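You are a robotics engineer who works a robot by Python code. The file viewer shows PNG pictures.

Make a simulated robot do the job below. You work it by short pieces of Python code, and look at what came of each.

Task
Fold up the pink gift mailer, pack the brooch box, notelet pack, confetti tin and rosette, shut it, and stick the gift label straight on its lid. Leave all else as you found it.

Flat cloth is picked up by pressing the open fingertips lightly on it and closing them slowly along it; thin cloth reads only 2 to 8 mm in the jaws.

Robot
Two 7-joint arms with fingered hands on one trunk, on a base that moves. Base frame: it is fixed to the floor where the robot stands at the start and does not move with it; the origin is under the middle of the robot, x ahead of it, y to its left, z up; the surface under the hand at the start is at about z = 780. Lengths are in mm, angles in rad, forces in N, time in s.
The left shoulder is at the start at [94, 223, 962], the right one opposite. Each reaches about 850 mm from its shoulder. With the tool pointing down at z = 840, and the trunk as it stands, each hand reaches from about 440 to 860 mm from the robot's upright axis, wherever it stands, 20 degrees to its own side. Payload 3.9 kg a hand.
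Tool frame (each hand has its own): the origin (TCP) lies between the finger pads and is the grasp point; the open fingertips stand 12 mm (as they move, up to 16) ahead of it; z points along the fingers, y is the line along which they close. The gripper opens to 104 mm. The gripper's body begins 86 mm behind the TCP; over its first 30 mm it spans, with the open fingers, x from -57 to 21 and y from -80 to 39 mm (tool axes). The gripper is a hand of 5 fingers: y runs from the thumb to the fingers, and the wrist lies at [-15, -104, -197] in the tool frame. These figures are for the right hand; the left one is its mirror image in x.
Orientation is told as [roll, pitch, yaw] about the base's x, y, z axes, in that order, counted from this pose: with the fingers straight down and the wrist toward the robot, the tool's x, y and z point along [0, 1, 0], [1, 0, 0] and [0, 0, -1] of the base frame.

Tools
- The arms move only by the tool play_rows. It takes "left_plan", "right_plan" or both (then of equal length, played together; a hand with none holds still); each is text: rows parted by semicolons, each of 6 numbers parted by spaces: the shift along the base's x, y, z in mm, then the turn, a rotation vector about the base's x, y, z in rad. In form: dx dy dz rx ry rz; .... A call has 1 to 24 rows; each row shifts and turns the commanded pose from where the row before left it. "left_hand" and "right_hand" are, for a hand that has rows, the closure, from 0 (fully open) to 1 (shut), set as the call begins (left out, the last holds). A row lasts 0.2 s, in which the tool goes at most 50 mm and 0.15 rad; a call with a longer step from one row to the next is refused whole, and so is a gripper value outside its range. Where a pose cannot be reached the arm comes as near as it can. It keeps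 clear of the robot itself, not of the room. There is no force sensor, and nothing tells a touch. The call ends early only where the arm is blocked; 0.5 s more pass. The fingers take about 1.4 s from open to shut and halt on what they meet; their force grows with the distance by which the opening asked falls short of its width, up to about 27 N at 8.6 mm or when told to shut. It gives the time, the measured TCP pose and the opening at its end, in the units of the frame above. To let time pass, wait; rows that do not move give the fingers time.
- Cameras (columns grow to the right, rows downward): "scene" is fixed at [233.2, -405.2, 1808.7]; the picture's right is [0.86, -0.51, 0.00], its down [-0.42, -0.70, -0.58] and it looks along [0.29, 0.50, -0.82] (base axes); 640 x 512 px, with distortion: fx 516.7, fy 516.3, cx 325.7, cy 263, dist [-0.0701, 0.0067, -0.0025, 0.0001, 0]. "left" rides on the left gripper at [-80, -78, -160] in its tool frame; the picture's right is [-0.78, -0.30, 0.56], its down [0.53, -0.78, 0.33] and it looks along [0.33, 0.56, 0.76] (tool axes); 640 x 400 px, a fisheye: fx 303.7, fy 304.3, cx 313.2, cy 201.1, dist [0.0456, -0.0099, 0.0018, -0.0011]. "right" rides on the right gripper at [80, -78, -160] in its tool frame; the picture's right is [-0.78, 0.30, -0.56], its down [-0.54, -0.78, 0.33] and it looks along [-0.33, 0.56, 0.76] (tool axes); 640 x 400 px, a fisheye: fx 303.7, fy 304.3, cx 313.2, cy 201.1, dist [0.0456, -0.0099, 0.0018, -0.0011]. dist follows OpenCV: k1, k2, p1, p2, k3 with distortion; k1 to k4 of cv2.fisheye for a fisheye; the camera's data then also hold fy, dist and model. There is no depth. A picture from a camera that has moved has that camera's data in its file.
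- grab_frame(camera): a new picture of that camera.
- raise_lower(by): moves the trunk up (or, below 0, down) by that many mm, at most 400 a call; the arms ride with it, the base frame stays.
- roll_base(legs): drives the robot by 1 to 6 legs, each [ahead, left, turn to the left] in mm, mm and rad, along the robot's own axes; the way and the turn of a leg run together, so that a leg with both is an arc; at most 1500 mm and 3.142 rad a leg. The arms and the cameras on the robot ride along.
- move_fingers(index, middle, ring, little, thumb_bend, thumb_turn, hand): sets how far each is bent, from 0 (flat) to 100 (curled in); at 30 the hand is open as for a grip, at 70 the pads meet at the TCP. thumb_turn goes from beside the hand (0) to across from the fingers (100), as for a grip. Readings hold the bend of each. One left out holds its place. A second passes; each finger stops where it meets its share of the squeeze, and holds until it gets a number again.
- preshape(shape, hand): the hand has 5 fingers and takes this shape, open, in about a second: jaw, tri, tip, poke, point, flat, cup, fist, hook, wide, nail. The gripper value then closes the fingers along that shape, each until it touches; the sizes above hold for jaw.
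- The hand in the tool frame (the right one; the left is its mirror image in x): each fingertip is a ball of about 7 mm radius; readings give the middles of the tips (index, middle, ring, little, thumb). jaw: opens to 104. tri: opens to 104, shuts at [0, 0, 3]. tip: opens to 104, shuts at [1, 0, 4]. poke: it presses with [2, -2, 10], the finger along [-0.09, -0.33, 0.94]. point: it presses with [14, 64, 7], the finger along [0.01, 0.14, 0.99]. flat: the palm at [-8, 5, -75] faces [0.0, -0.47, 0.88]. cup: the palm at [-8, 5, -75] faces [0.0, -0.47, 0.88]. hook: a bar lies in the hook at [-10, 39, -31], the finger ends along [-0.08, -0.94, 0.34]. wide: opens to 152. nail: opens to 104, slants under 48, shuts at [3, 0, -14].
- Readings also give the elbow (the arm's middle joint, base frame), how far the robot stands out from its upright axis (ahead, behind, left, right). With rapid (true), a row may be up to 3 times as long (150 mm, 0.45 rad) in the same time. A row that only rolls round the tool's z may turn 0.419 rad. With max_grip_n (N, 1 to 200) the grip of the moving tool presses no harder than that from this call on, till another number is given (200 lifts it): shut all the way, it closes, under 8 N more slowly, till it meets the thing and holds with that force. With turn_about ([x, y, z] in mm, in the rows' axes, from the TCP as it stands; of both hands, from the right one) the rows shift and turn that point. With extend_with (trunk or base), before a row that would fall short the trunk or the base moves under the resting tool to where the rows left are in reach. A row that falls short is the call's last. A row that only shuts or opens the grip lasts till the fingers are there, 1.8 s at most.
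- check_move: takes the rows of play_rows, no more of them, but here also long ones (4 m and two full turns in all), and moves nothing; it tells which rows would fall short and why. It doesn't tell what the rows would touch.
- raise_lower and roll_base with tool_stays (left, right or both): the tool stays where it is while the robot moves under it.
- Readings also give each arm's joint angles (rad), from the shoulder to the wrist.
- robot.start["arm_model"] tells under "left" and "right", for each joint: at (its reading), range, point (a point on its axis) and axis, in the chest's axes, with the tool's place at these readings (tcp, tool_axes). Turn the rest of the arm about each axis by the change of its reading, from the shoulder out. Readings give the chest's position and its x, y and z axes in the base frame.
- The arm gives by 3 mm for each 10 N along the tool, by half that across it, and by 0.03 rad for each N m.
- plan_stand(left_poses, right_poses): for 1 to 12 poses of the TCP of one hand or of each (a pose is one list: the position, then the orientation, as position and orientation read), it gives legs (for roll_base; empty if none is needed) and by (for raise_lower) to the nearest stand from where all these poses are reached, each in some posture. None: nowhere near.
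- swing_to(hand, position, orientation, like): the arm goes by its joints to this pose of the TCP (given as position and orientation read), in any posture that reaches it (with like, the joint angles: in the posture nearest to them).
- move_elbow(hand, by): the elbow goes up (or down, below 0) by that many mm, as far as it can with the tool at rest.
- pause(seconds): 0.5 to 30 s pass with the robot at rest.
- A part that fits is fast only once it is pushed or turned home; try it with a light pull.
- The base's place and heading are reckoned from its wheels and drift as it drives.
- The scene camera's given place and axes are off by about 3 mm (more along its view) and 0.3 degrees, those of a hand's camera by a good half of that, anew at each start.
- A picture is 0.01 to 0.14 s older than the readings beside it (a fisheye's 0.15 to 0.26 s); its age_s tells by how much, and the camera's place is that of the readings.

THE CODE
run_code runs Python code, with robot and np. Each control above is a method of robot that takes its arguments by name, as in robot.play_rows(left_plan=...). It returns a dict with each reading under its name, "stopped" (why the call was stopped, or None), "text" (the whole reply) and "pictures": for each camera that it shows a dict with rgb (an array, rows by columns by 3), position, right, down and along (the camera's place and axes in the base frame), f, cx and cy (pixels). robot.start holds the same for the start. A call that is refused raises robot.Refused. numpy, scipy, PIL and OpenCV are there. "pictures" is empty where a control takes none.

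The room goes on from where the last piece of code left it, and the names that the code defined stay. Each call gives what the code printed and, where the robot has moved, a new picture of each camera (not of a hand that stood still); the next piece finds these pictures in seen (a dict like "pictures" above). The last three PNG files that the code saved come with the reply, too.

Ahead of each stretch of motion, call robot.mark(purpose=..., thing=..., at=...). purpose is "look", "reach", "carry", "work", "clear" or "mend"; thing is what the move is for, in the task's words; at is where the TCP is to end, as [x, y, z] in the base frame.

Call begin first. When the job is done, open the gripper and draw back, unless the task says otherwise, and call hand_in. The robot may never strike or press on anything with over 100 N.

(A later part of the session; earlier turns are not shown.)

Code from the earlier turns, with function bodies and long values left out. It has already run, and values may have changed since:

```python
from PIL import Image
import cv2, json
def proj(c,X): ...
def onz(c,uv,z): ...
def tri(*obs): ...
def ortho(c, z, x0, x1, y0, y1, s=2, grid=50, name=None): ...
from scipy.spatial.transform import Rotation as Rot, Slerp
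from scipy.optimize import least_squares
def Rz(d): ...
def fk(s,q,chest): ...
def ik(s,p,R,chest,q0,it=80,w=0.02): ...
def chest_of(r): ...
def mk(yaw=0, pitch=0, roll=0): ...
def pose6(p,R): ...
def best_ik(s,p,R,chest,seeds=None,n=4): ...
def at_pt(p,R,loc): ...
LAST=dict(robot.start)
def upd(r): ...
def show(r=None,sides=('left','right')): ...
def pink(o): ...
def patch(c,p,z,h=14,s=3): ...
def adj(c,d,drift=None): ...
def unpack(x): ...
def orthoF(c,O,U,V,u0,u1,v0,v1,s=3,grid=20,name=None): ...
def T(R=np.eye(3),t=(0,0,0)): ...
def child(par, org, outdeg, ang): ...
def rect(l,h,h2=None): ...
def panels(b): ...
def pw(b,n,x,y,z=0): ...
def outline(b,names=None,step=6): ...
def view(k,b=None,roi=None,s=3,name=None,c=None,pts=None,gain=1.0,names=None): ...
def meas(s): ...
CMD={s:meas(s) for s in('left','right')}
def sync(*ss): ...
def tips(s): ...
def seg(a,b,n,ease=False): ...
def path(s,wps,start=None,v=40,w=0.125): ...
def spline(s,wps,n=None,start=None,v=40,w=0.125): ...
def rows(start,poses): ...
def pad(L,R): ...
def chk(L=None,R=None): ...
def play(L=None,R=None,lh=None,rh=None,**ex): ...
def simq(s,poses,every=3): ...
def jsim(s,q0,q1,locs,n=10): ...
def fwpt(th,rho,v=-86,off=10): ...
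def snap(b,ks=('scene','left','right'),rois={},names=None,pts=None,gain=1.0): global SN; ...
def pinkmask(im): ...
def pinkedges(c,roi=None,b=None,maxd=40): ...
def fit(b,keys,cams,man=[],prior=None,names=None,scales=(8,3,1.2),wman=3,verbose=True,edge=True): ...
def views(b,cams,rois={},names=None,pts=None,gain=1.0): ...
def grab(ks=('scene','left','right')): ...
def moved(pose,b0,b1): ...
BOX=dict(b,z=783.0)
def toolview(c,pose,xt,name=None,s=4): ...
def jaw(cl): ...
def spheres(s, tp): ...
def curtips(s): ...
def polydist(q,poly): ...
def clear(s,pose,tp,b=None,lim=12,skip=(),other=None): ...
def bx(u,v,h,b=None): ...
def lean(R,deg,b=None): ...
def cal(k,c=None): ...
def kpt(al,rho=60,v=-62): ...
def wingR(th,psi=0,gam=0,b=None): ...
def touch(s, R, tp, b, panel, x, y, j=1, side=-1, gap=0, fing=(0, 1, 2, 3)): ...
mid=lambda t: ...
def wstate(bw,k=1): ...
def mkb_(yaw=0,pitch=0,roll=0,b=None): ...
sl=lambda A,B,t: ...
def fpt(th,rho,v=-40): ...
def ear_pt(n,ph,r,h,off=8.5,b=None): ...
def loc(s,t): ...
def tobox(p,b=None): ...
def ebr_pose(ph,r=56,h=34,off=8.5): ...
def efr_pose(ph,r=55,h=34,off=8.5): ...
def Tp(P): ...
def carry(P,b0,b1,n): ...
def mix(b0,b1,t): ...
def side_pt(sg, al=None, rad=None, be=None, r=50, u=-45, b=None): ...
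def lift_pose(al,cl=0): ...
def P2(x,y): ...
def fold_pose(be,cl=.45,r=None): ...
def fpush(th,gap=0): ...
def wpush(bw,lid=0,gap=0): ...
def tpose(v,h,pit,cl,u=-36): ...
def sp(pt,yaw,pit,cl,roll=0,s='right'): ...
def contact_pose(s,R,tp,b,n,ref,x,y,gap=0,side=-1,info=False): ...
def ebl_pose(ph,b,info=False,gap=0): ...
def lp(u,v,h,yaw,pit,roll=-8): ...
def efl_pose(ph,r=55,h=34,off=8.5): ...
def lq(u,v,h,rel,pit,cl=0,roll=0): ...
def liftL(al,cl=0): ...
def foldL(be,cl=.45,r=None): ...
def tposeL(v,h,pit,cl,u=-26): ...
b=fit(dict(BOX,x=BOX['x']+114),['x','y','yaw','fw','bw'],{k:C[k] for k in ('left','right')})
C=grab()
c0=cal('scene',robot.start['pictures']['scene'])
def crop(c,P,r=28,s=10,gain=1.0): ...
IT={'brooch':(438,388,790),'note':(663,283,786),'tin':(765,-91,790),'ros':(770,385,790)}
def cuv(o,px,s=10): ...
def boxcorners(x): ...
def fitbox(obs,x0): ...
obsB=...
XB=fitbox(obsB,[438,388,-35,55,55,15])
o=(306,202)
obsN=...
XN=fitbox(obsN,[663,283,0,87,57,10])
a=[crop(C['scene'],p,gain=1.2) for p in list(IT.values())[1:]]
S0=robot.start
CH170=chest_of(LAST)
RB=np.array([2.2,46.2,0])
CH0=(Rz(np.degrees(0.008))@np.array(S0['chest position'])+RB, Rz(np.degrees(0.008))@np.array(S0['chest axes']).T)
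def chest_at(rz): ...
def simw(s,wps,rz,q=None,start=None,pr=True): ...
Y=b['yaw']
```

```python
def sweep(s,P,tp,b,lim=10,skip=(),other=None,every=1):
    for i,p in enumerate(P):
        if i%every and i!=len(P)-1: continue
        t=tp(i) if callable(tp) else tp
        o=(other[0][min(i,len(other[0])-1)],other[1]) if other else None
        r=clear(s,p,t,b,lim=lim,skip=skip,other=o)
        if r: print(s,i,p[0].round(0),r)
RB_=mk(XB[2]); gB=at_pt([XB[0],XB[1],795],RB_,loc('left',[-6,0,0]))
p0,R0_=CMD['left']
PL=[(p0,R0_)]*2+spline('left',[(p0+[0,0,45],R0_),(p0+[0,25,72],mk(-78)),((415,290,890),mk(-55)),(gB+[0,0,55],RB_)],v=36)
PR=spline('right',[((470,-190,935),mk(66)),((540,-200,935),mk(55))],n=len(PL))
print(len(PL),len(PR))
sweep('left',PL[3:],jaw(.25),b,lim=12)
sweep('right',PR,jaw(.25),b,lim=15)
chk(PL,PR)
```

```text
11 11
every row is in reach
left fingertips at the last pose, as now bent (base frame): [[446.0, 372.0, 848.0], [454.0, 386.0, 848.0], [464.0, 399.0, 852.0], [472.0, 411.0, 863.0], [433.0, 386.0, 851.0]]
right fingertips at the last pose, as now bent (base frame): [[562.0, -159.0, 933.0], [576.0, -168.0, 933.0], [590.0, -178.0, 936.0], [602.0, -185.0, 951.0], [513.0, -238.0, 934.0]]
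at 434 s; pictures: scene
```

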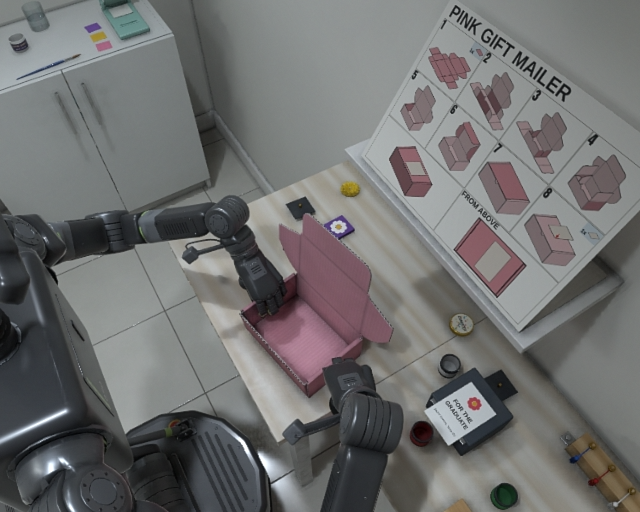

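```python
robot.mark(purpose='reach',thing='brooch box',at=[float(v) for v in PL[-1][0].round(0)])
play(PL,PR,lh=0.25)
C=grab()
def item_overlay(X):
    t,bt=boxcorners(X); return np.r_[t,bt]
view('scene',b,(170,170,490,490),4,'a.png',c=C['scene'])
view('left',None,None,2,'b.png',c=C['left'],pts=np.r_[item_overlay(XB),item_overlay(XN)])
view('right',b,None,2,'c.png',c=C['right'])
```

```text
left at [438.2 384.4 851.2] err [-0.6  0.4  1.2] [-0.  -0.  -0.2] gap 78.6 q [0.246, 0.951, -0.08, 1.899, 1.21, -1.257, -0.305]
right at [ 539.5 -200.5  937.8] err [-0.5 -0.5  2.8] [-0.1 -0.   0.3] gap 78.5 q [0.935, 0.712, -0.494, 1.543, 1.304, -1.496, -0.497]
at 437 s; pictures: scene, right, left, a.png, b.png, c.png
```

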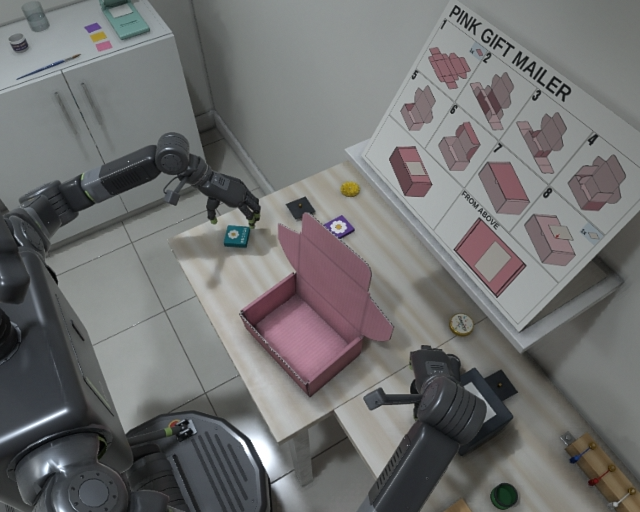

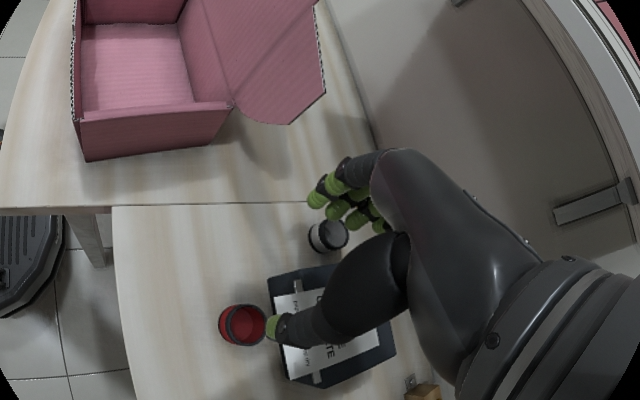

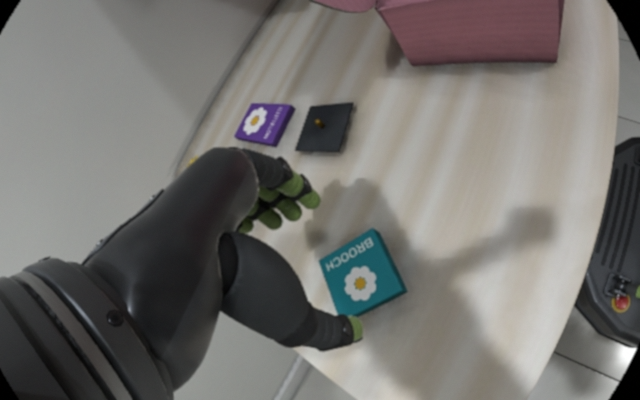

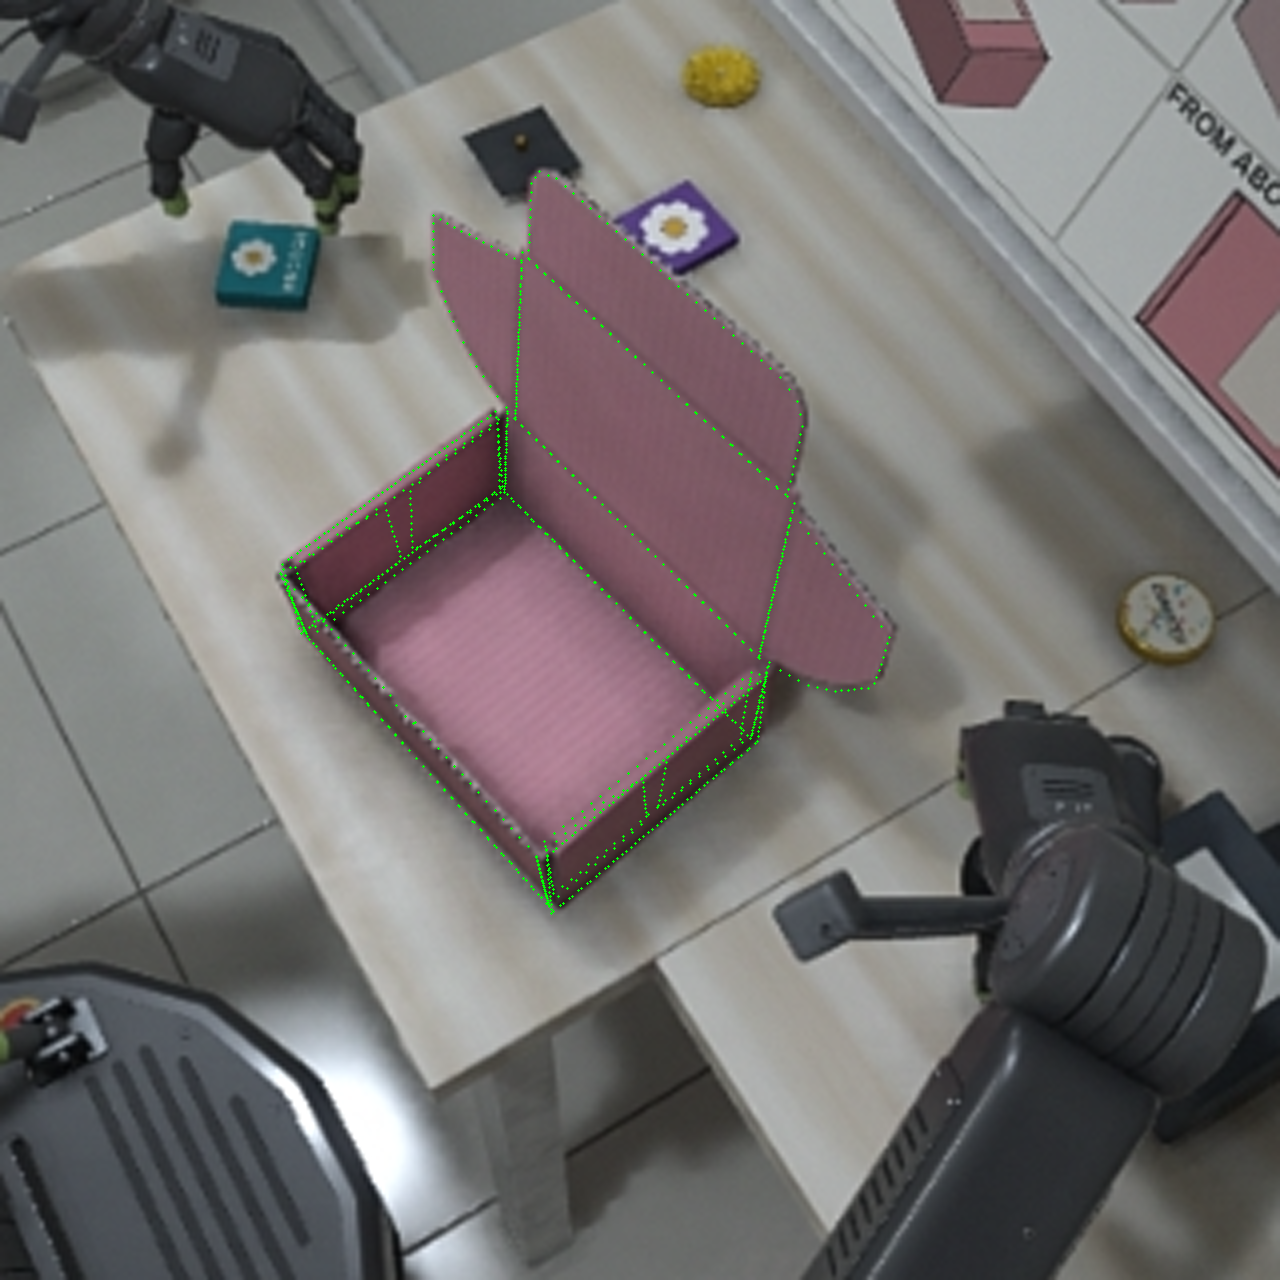

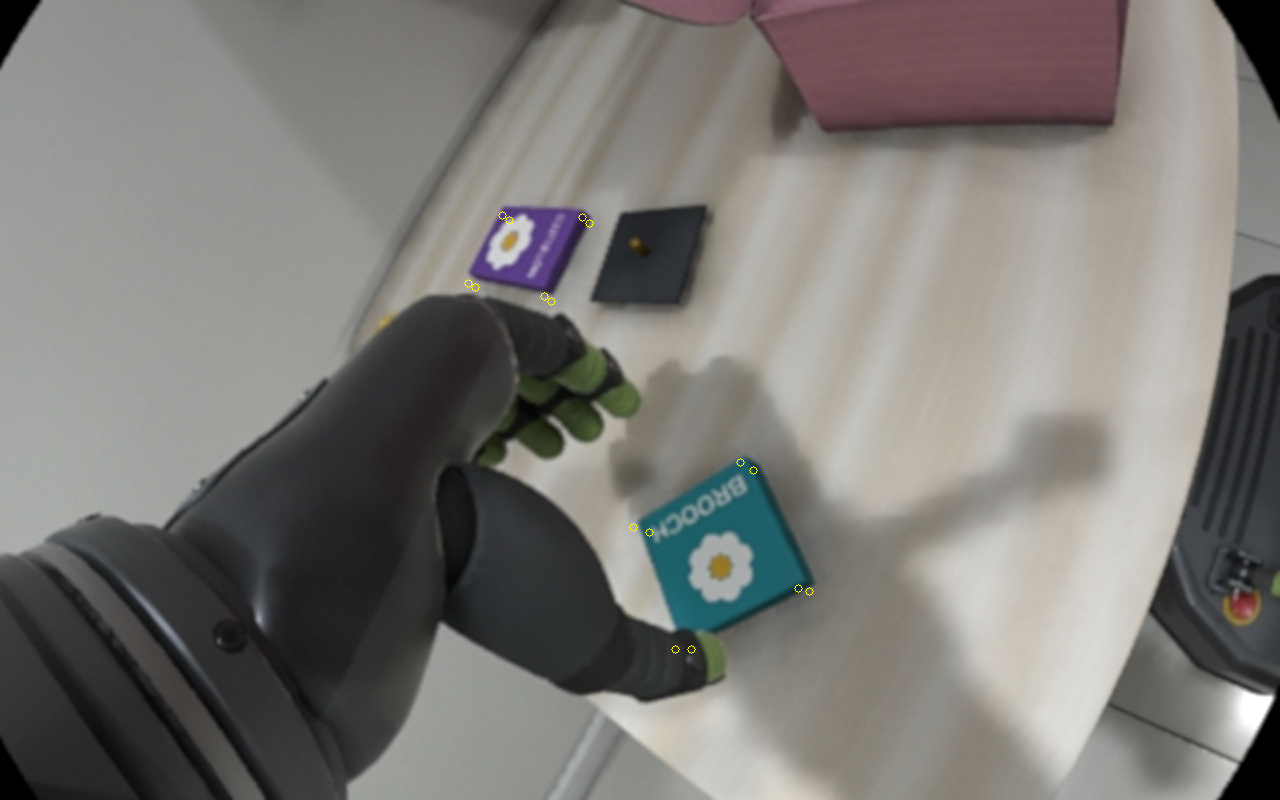

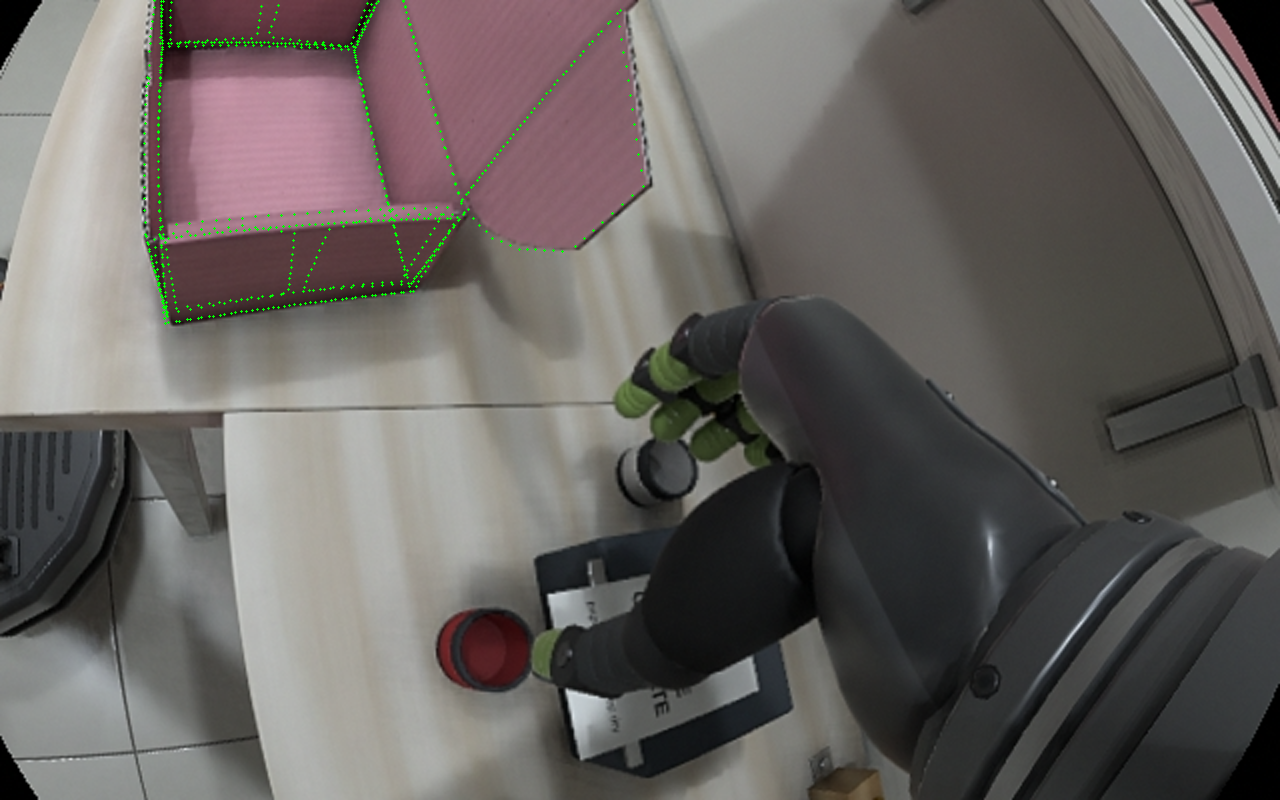

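```python
CB=dict(C)
a=crop(C['left'],(442,387,790),r=56,s=6,gain=1.4); a2=crop(C['left'],(664,280,786),r=42,s=8,gain=1.4)
Image.fromarray(np.hstack([a,a2])).save('a.png')
bh=fit(b,['x','y','yaw','fw','bw'],{k:C[k] for k in('left','right')},scales=(3,1.2))
bs=fit(b,['x','y','yaw','fw','bw'],{'scene':C['scene']},scales=(3,1.2))
```

```text
{'x': 441.7, 'y': 54.4, 'yaw': 11.6, 'fw': 86.4, 'bw': 85.3} n {'left': 158, 'right': 364} med 0.48
{'x': 442.7, 'y': 55.9, 'yaw': 11.5, 'fw': 86.5, 'bw': 85.5} n {'scene': 267} med 0.23
at 437 s; pictures: a.png
```

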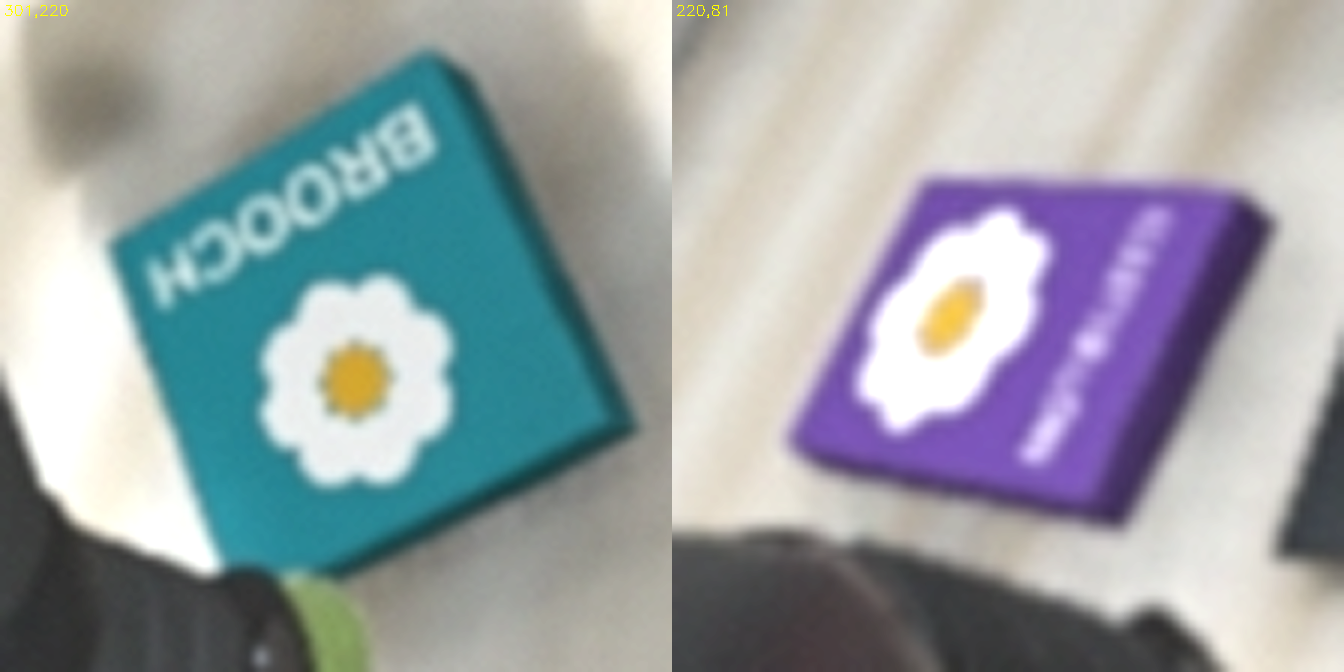

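```python
cl=CB['left']; o=(301,220)
oB=[(cl,1,2,cuv(o,(434,45),6)),(cl,1,1,cuv(o,(104,245),6)),(cl,1,3,cuv(o,(604,415),6)),(cl,0,2,cuv(o,(470,72),6)),(cl,0,3,cuv(o,(637,432),6))]
XB2=fitbox(oB,XB)
o=(220,81)
oN=[(cl,1,2,cuv(o,(250,175),8)),(cl,1,3,cuv(o,(564,190),8)),(cl,1,0,cuv(o,(416,496),8)),(cl,1,1,cuv(o,(113,440),8)),(cl,0,3,cuv(o,(605,220),8)),(cl,0,0,cuv(o,(454,527),8))]
XN2=fitbox(oN,XN)
for A,B in((obsB,oB),(obsN,oN)):
    for c,t,i,uv in A:
        for c2,t2,i2,uv2 in B:
            if (t,i)==(t2,i2): X,e=tri((c,uv),(c2,uv2)); print(t,i,X.round(1),e)
```

```text
[442.  385.6 -36.   55.6  56.6  13.6] 0.72
[666.1 279.    3.8  85.8  54.8   9.7] 0.45
1 1 [480.3 392.3 795.7] [0.7, 0.7]
1 2 [447.6 346.7 796.1] [1.1, 1.1]
1 3 [402.1 378.4 798.9] [0.7, 0.7]
0 3 [401.9 379.3 784.2] [0.6, 0.6]
0 2 [446.8 346.9 783.7] [0.7, 0.7]
1 1 [700.9 310.4 793.9] [0.8, 0.8]
1 2 [706.1 255.7 792.7] [0.1, 0.1]
1 3 [622.2 250.4 792.1] [0.1, 0.1]
1 0 [616.9 304.3 792.7] [0.2, 0.2]
0 3 [621.9 250.4 783.5] [0.8, 0.8]
at 437 s; pictures: none, as the robot has not moved
```

```python
b=dict(bh); BOX.update({k:float(v) for k,v in b.items()})
RB_=mk(-36); gB=at_pt([441.8,385.5,796],RB_,loc('left',[-6,0,0]))
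robot.mark(purpose='reach',thing='brooch box',at=[float(v) for v in gB.round(0)])
play(seg(CMD['left'],(gB,RB_),3,ease=True))
play([CMD['left']],lh=0.65,max_grip_n=10)
print(LAST['left_fingertips'],LAST['left_bend']); print(tips('left').round(1))
```

```text
left at [437.4 381.5 796. ] err [-0.9  0.9  0. ] [-0.1  0.  -0. ] gap 78.6 q [0.169, 0.881, -0.106, 1.833, 1.141, -1.161, -0.384]
right at [ 539.5 -200.6  937.7] err [-0.5 -0.6  2.7] [-0.1 -0.   0.3] gap 78.5 q [0.934, 0.712, -0.494, 1.541, 1.304, -1.496, -0.499]
left at [437.4 381.2 796.4] err [-0.9  0.6  0.4] [-0. -0. -0.] gap 36.0 q [0.169, 0.881, -0.106, 1.834, 1.14, -1.161, -0.382]
right at [ 539.4 -200.6  937.8] err [-0.6 -0.6  2.8] [-0.1 -0.   0.3] gap 78.5 q [0.934, 0.712, -0.494, 1.541, 1.304, -1.496, -0.499]
[[-6.5, 24.6, 4.2], [11.0, 25.0, 3.9], [27.6, 25.1, -0.1], [43.4, 28.6, -12.0], [-1.1, -27.5, 2.7]] [56.0, 56.0, 56.0, 56.0, 56.0, 100.0]
[[453.5 361.5 792.2]
 [464.1 375.4 792.5]
 [473.9 388.8 796.5]
 [486.1 399.5 808.4]
 [414.5 396.5 793.7]]
at 439 s; pictures: scene, left
```

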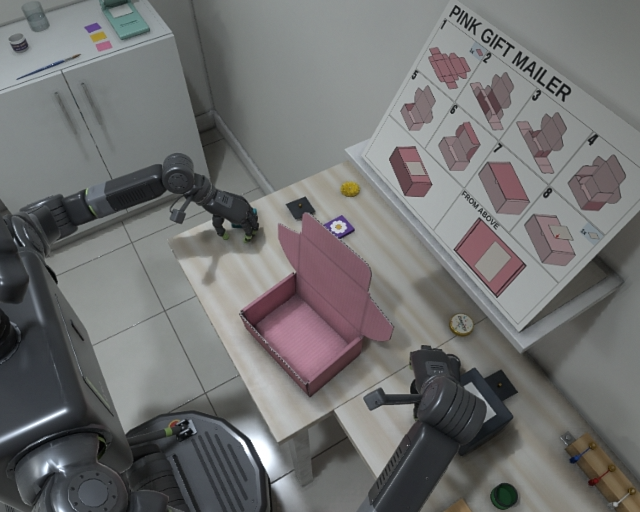

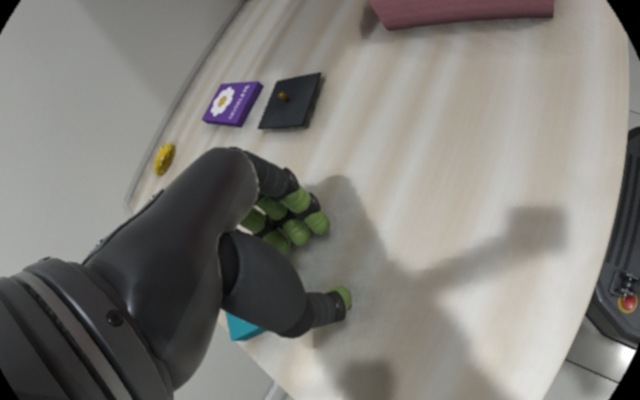

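```python
C=grab()
view('scene',None,(180,170,320,280),8,'a.png',c=C['scene'],gain=1.2)
view('left',None,(160,140,400,390),4,'b.png',c=C['left'],gain=1.3)
print(onz(C['left'],[(233,341),(228,313),(265,329)],794))
```

```text
[[472.829 470.252 794.   ]
 [490.79  456.348 794.   ]
 [451.23  443.423 794.   ]]
at 439 s; pictures: a.png, b.png
```

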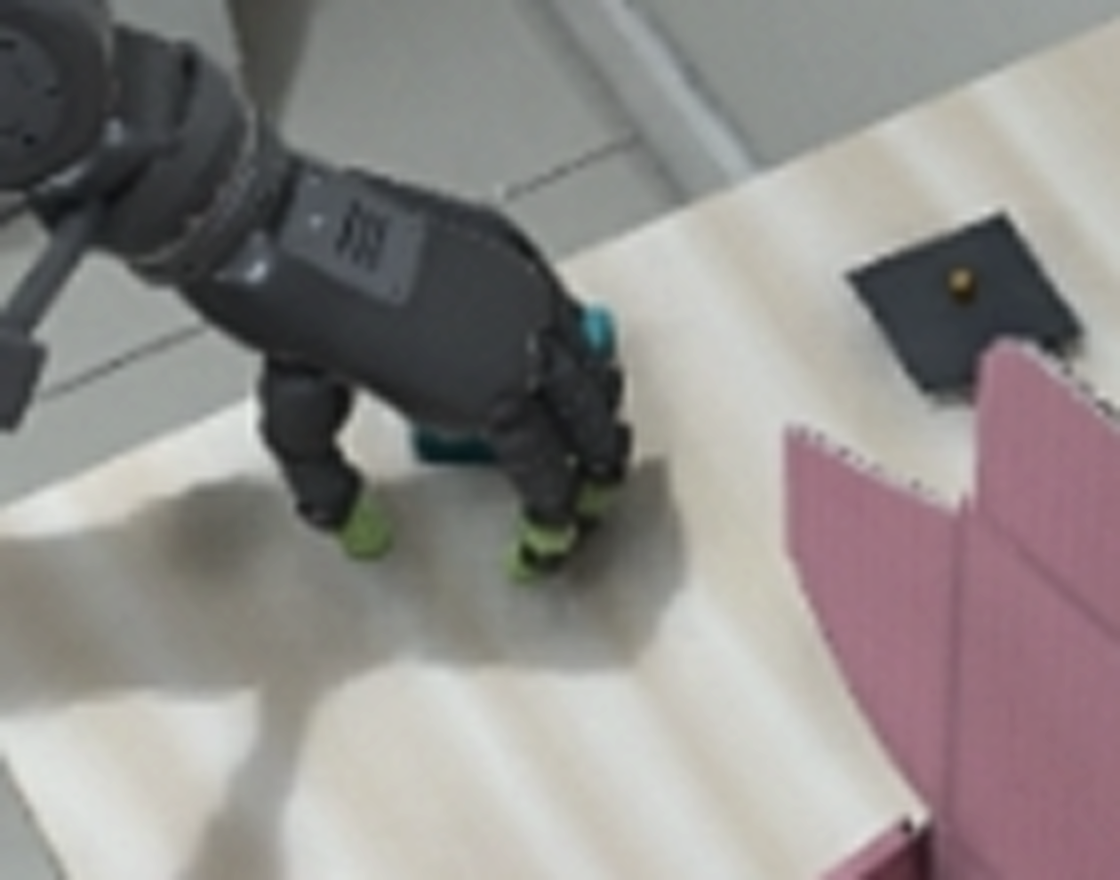

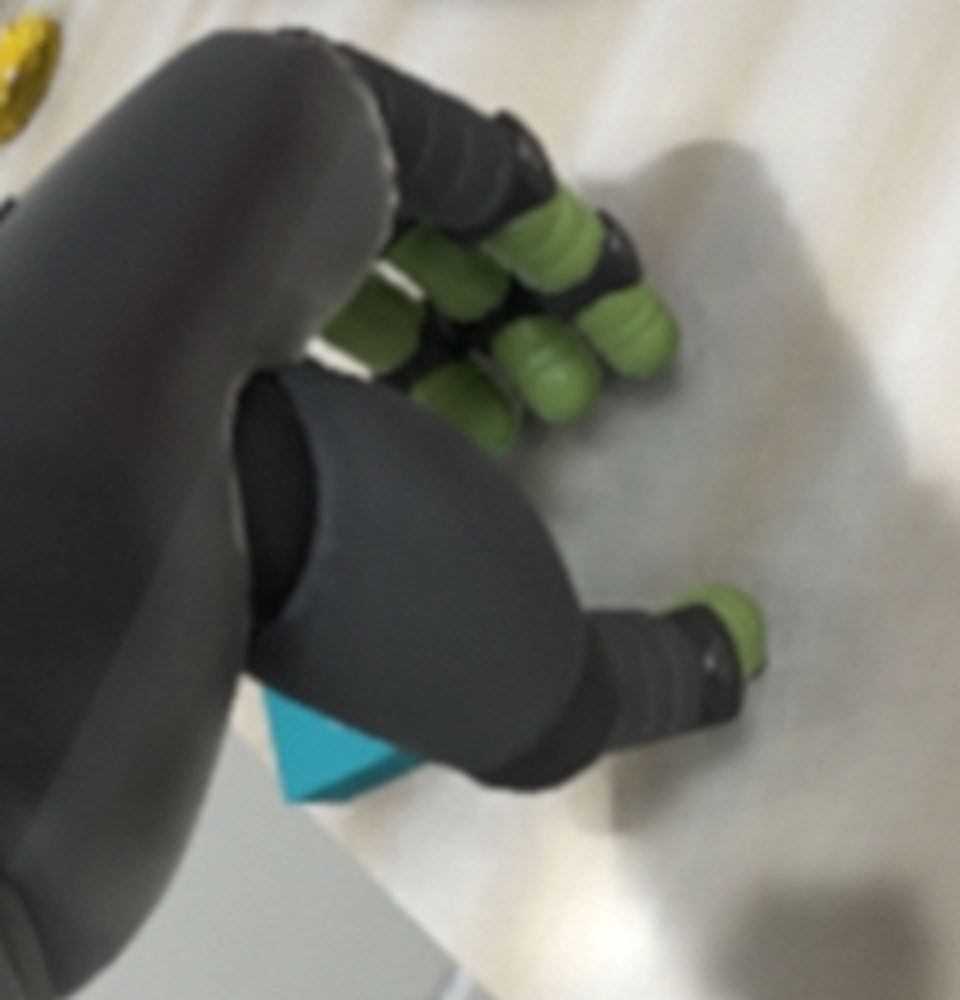

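```python
p0,R0_=CMD['left']
tgt=np.array([477.3,431,850.])
robot.mark(purpose='mend',thing='brooch box',at=[477,431,850])
play(spline('left',[(p0+[0,0,28],R0_),(tgt,mk(-38))],v=30),lh=0.25,max_grip_n=200)
upd(robot.preshape(shape='tri',hand='left'))
print(LAST['left_fingertips'],LAST['left_bend'],LAST['left_finger_gap'])
C=grab(); CB2=dict(C)
view('scene',None,(180,150,320,260),8,'a.png',c=C['scene'],gain=1.2)
view('left',None,(160,100,460,390),3.5,'b.png',c=C['left'],gain=1.3)
```

```text
left at [476.  429.5 850. ] err [-1.3 -1.5  0. ] [-0.2 -0.  -0. ] gap 80.1 q [0.396, 0.93, -0.12, 1.648, 1.293, -1.293, -0.527]
right at [ 539.8 -200.3  937.7] err [-0.2 -0.3  2.7] [-0.1 -0.   0.3] gap 78.5 q [0.934, 0.712, -0.494, 1.543, 1.304, -1.496, -0.499]
[[-7.8, 57.6, 3.0], [10.0, 58.0, 4.1], [25.7, -8.3, -49.9], [37.2, -9.4, -55.9], [0.1, -59.1, 2.6]] [30.0, 31.0, 92.0, 92.0, 33.0, 97.0] 98.9
at 441 s; pictures: scene, left, a.png, b.png
```

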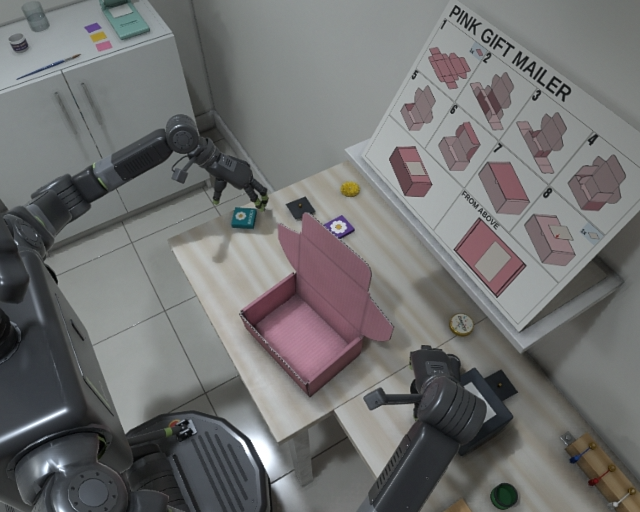

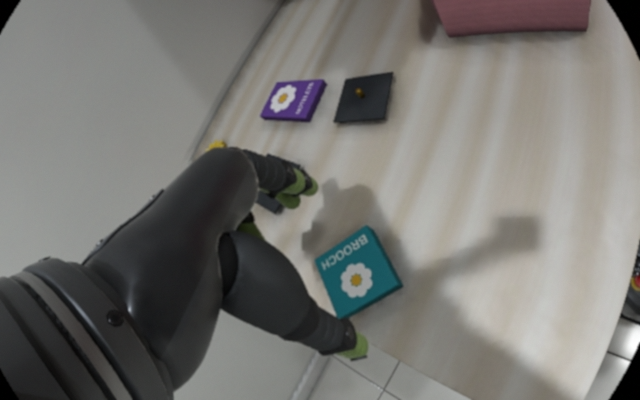

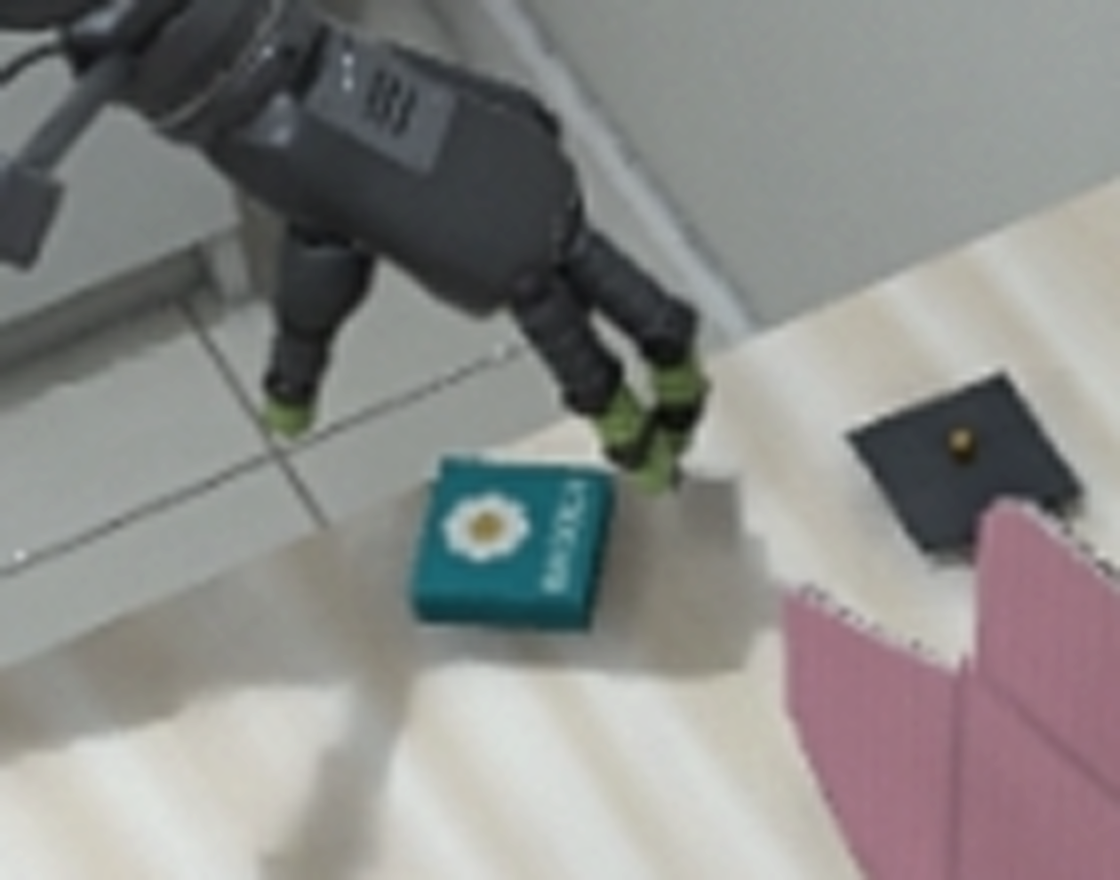

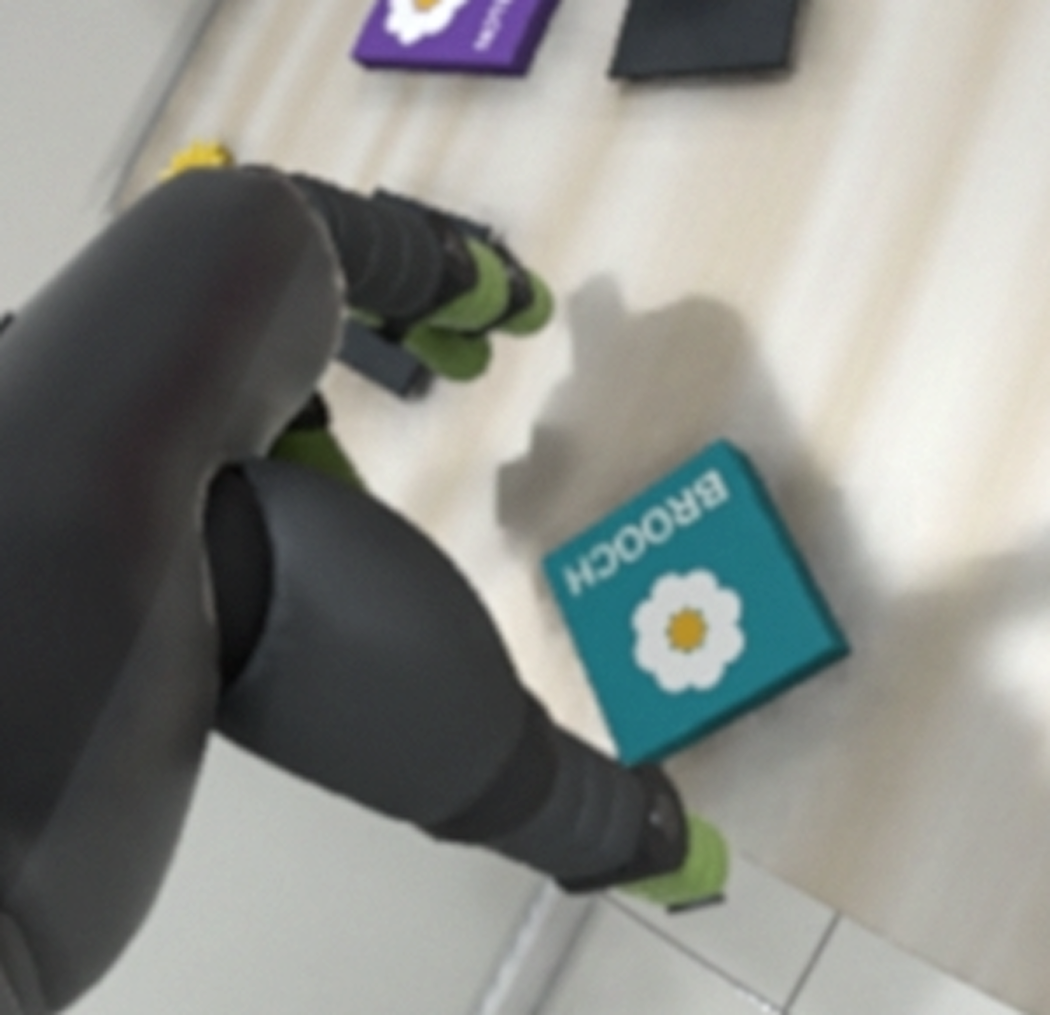

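```python
cl2=CB2['left']; o=(160,100)
oB2=[(cl2,1,2,cuv(o,(725,437),3.5)),(cl2,1,1,cuv(o,(543,560),3.5)),(cl2,1,3,cuv(o,(833,643),3.5)),(cl2,1,0,cuv(o,(621,762),3.5)),(cl2,0,2,cuv(o,(747,455),3.5)),(cl2,0,3,cuv(o,(852,653),3.5))]
XB3=fitbox(oB2,[477,431,-38,56,56,13.6])
# triangulate features seen in both left pictures
def match(ca,cb,P,z0=788,half=22):
    best=[]
    for z in np.arange(770,815,0.5):
        A=ortho(ca,z,P[0]-half,P[0]+half,P[1]-half,P[1]+half,s=2,grid=0).astype(np.float32)
        B=ortho(cb,z,P[0]-half,P[0]+half,P[1]-half,P[1]+half,s=2,grid=0).astype(np.float32)
        A=A.mean(2);B=B.mean(2)
        best.append((np.corrcoef(A.ravel(),B.ravel())[0,1],z))
    return max(best)
print('notelet top L-L',match(CB['left'],cl2,(676,279)),'L-scene',match(c0,cl2,(676,279)))
print('brooch top L-scene',match(CB2['scene'],cl2,XB3[:2]))
```

```text
[481.9 431.4 -35.5  54.8  55.5  14. ] 0.59
notelet top L-L (np.float64(0.9005475642711251), np.float64(786.0)) L-scene (np.float64(0.9440603473583644), np.float64(791.5))
brooch top L-scene (np.float64(0.8973925721893543), np.float64(797.5))
at 441 s; pictures: none, as the robot has not moved
```

```python
RB_=mk(-35.5); gB=np.array([482.4,432,792.])
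robot.mark(purpose='mend',thing='brooch box',at=[482,432,792])
play(seg(CMD['left'],(gB,RB_),4,ease=True),lh=0.25)
print(LAST['left_fingertips'],LAST['left_bend']); print(tips('left').round(1))
C=grab()
view('scene',None,(180,150,320,260),8,'a.png',c=C['scene'],gain=1.2)
view('left',None,(160,100,460,390),3.5,'b.png',c=C['left'],gain=1.3)
```

```text
left at [480.7 430.8 791.7] err [-1.7 -1.2 -0.3] [-0.1 -0.  -0.3] gap 76.2 q [0.34, 0.867, -0.15, 1.56, 1.23, -1.18, -0.576]
right at [ 539.6 -200.5  937.8] err [-0.4 -0.5  2.8] [-0.1 -0.   0.3] gap 78.5 q [0.934, 0.712, -0.494, 1.541, 1.304, -1.496, -0.499]
[[-8.9, 45.0, 3.8], [7.9, 45.4, 4.3], [24.8, -7.5, -55.1], [35.7, -8.3, -62.1], [0.6, -46.0, 2.6]] [41.0, 41.0, 95.0, 96.0, 41.0, 99.0]
[[512.  397.3 788. ]
 [522.2 410.7 787.4]
 [489.1 455.4 846.8]
 [494.8 464.7 853.8]
 [443.7 458.2 789.1]]
at 443 s; pictures: scene, left, a.png, b.png
```

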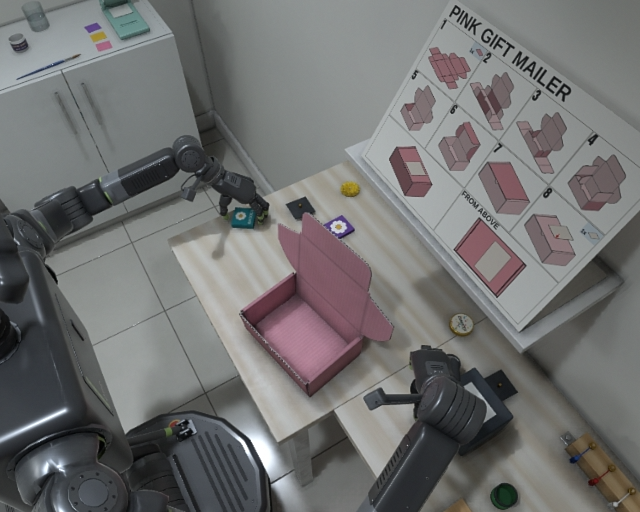

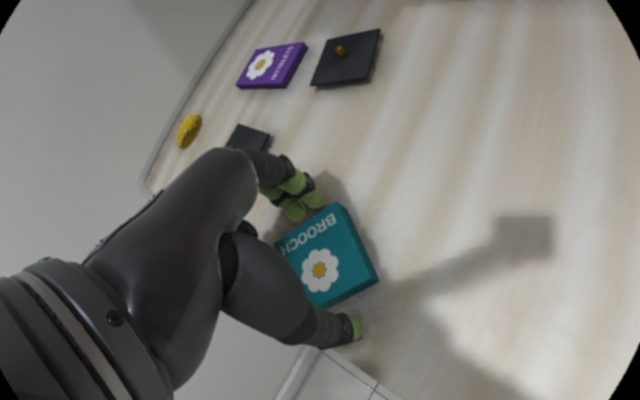

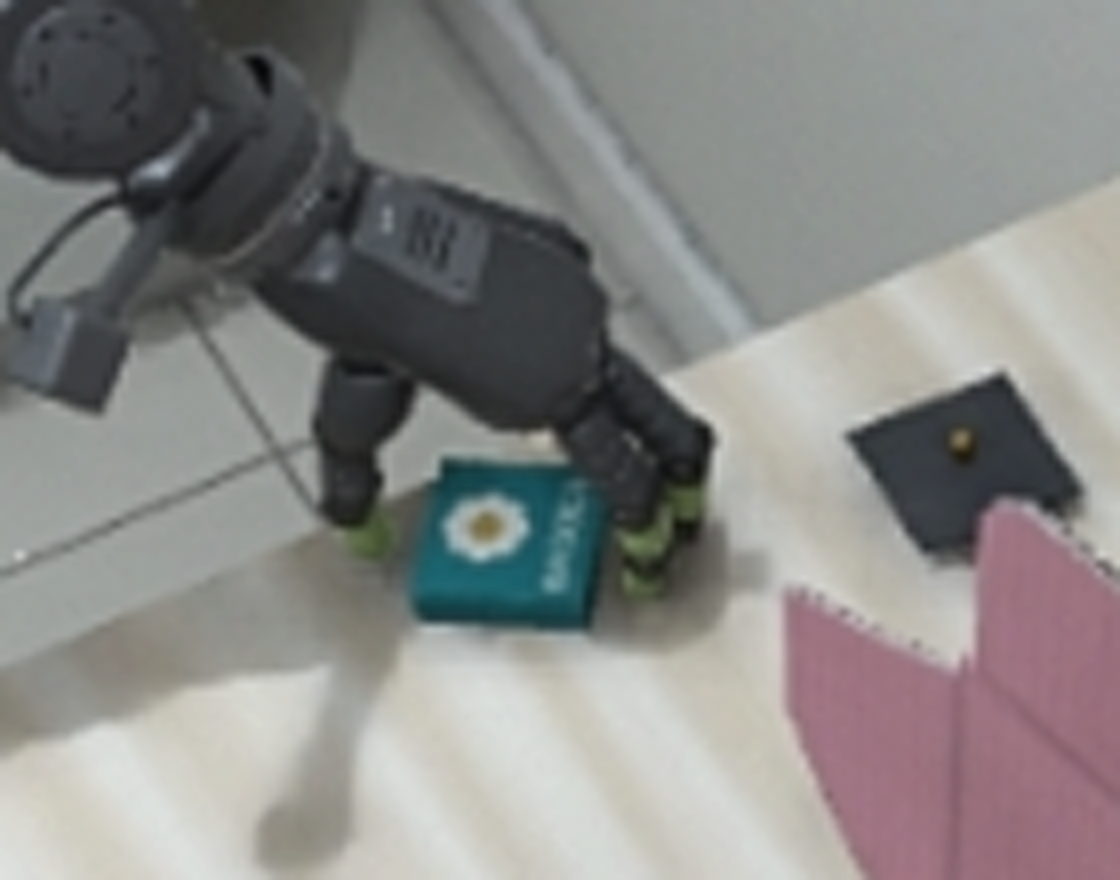

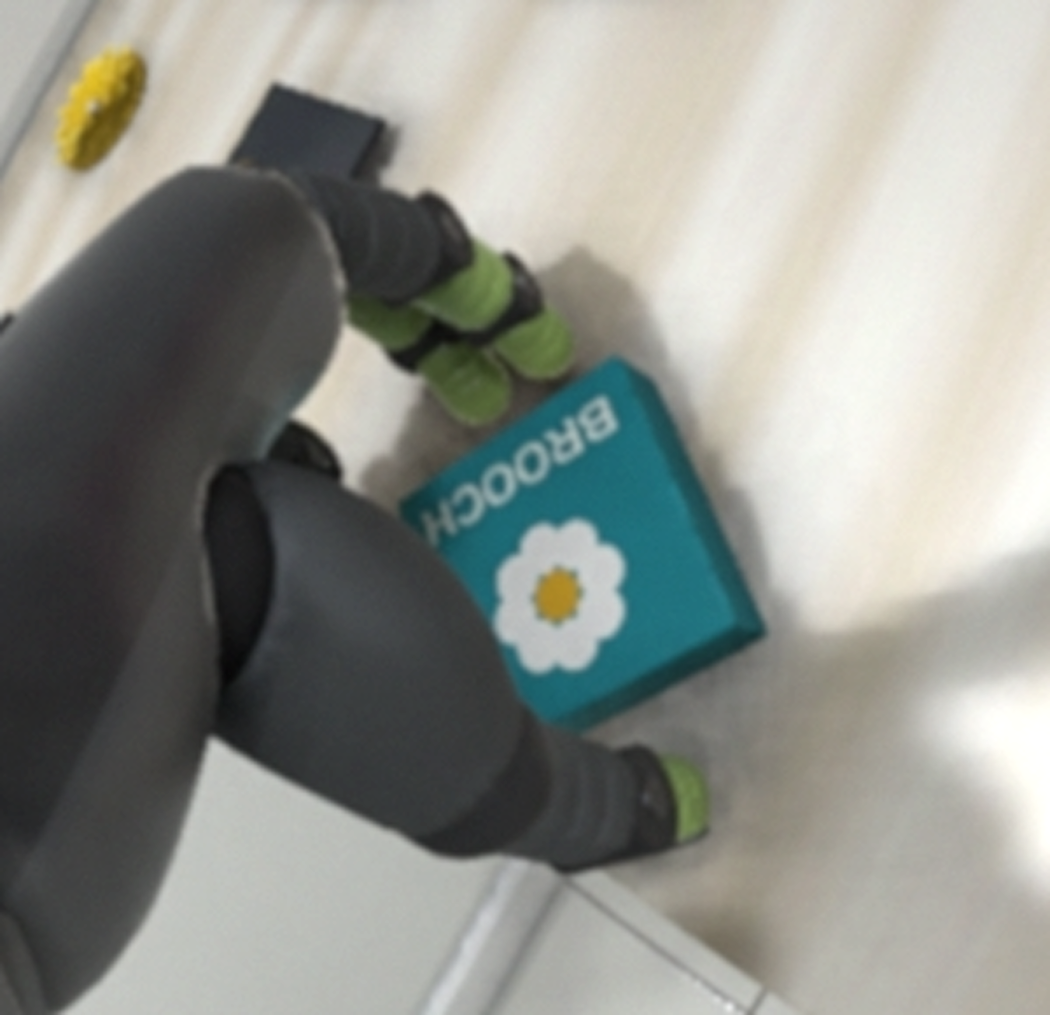

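```python
cl3=C['left']; o=(160,100)
oB3=[(cl3,1,2,cuv(o,(617,354),3.5)),(cl3,1,1,cuv(o,(398,498),3.5)),(cl3,1,3,cuv(o,(731,636),3.5)),(cl3,0,3,cuv(o,(767,635),3.5)),(cl3,0,2,cuv(o,(656,382),3.5))]
def fitboxz(obs,x0):
    def rs(x):
        t,bt=boxcorners(x[:6]); return np.concatenate([proj(c,(t if top else bt)[i]+[0,0,x[6]-780])-uv for c,top,i,uv in obs])
    s=least_squares(rs,np.r_[x0,780]); print(s.x.round(1),np.abs(s.fun).max().round(2)); return s.x
fitboxz(oB2+oB3,XB3); fitbox(oB3,XB3)
print('notelet top',match(cl2,cl3,(676,279)),match(CB['left'],cl3,(676,279)),'brooch top',match(cl2,cl3,(477,428),half=15),match(C['scene'],cl3,(477,428),half=15))
view('left',None,(160,100,460,390),3.5,'b.png',c=C['left'],gain=1.3,pts=tips('left'))
```

```text
[477.5 431.1 -36.   53.1  52.8  14.1 788.1] 2.66
[482.5 432.4 -36.2  55.9  55.   15. ] 1.68
notelet top (np.float64(0.9704763185288273), np.float64(793.0)) (np.float64(0.9941763784688468), np.float64(786.5)) brooch top (np.float64(0.9835520623744937), np.float64(800.0)) (np.float64(0.9463020433297217), np.float64(797.0))
at 443 s; pictures: b.png
```

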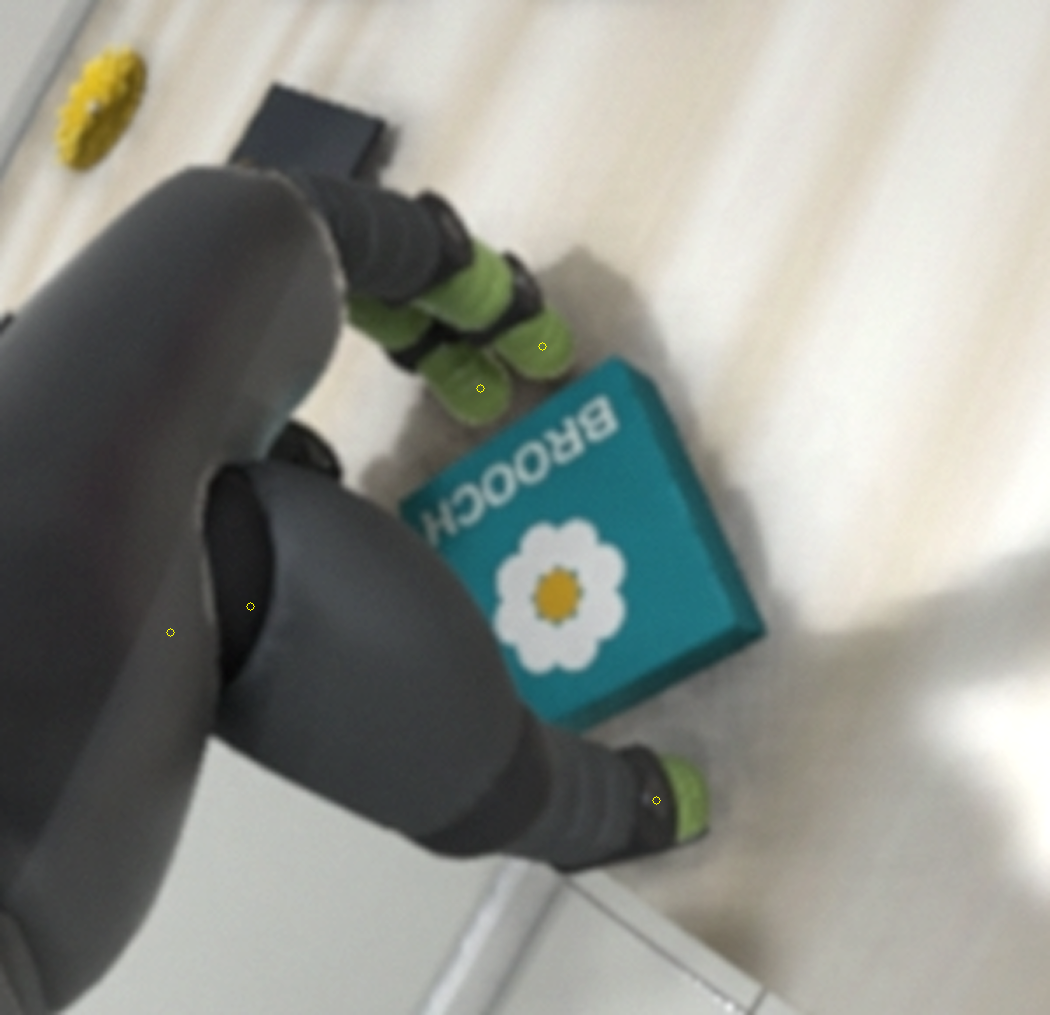

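```python
play([CMD['left']],lh=0.54,max_grip_n=6)
print(LAST['left_fingertips'],LAST['left_bend']); print(tips('left').round(1))
C=grab()
view('scene',None,(180,150,320,260),8,'a.png',c=C['scene'],gain=1.2)
view('left',None,(160,100,460,390),3.5,'b.png',c=C['left'],gain=1.3)
```

```text
left at [480.4 430.7 791.5] err [-2.  -1.3 -0.5] [-0.2  0.1 -0.3] gap 52.7 q [0.339, 0.867, -0.15, 1.562, 1.23, -1.18, -0.576]
right at [ 539.6 -200.5  937.8] err [-0.4 -0.5  2.8] [-0.1 -0.   0.3] gap 78.5 q [0.934, 0.712, -0.494, 1.541, 1.304, -1.496, -0.499]
[[-8.3, 33.3, 3.9], [9.2, 33.4, 4.0], [24.7, -6.3, -58.6], [35.5, -8.0, -65.2], [0.3, -33.5, 3.6]] [50.0, 50.0, 97.0, 98.0, 50.0, 100.0]
[[502.6 404.5 787.7]
 [512.9 418.6 787.5]
 [489.8 454.6 850. ]
 [494.7 464.4 856.6]
 [453.4 450.5 787.9]]
at 444 s; pictures: scene, left, a.png, b.png
```

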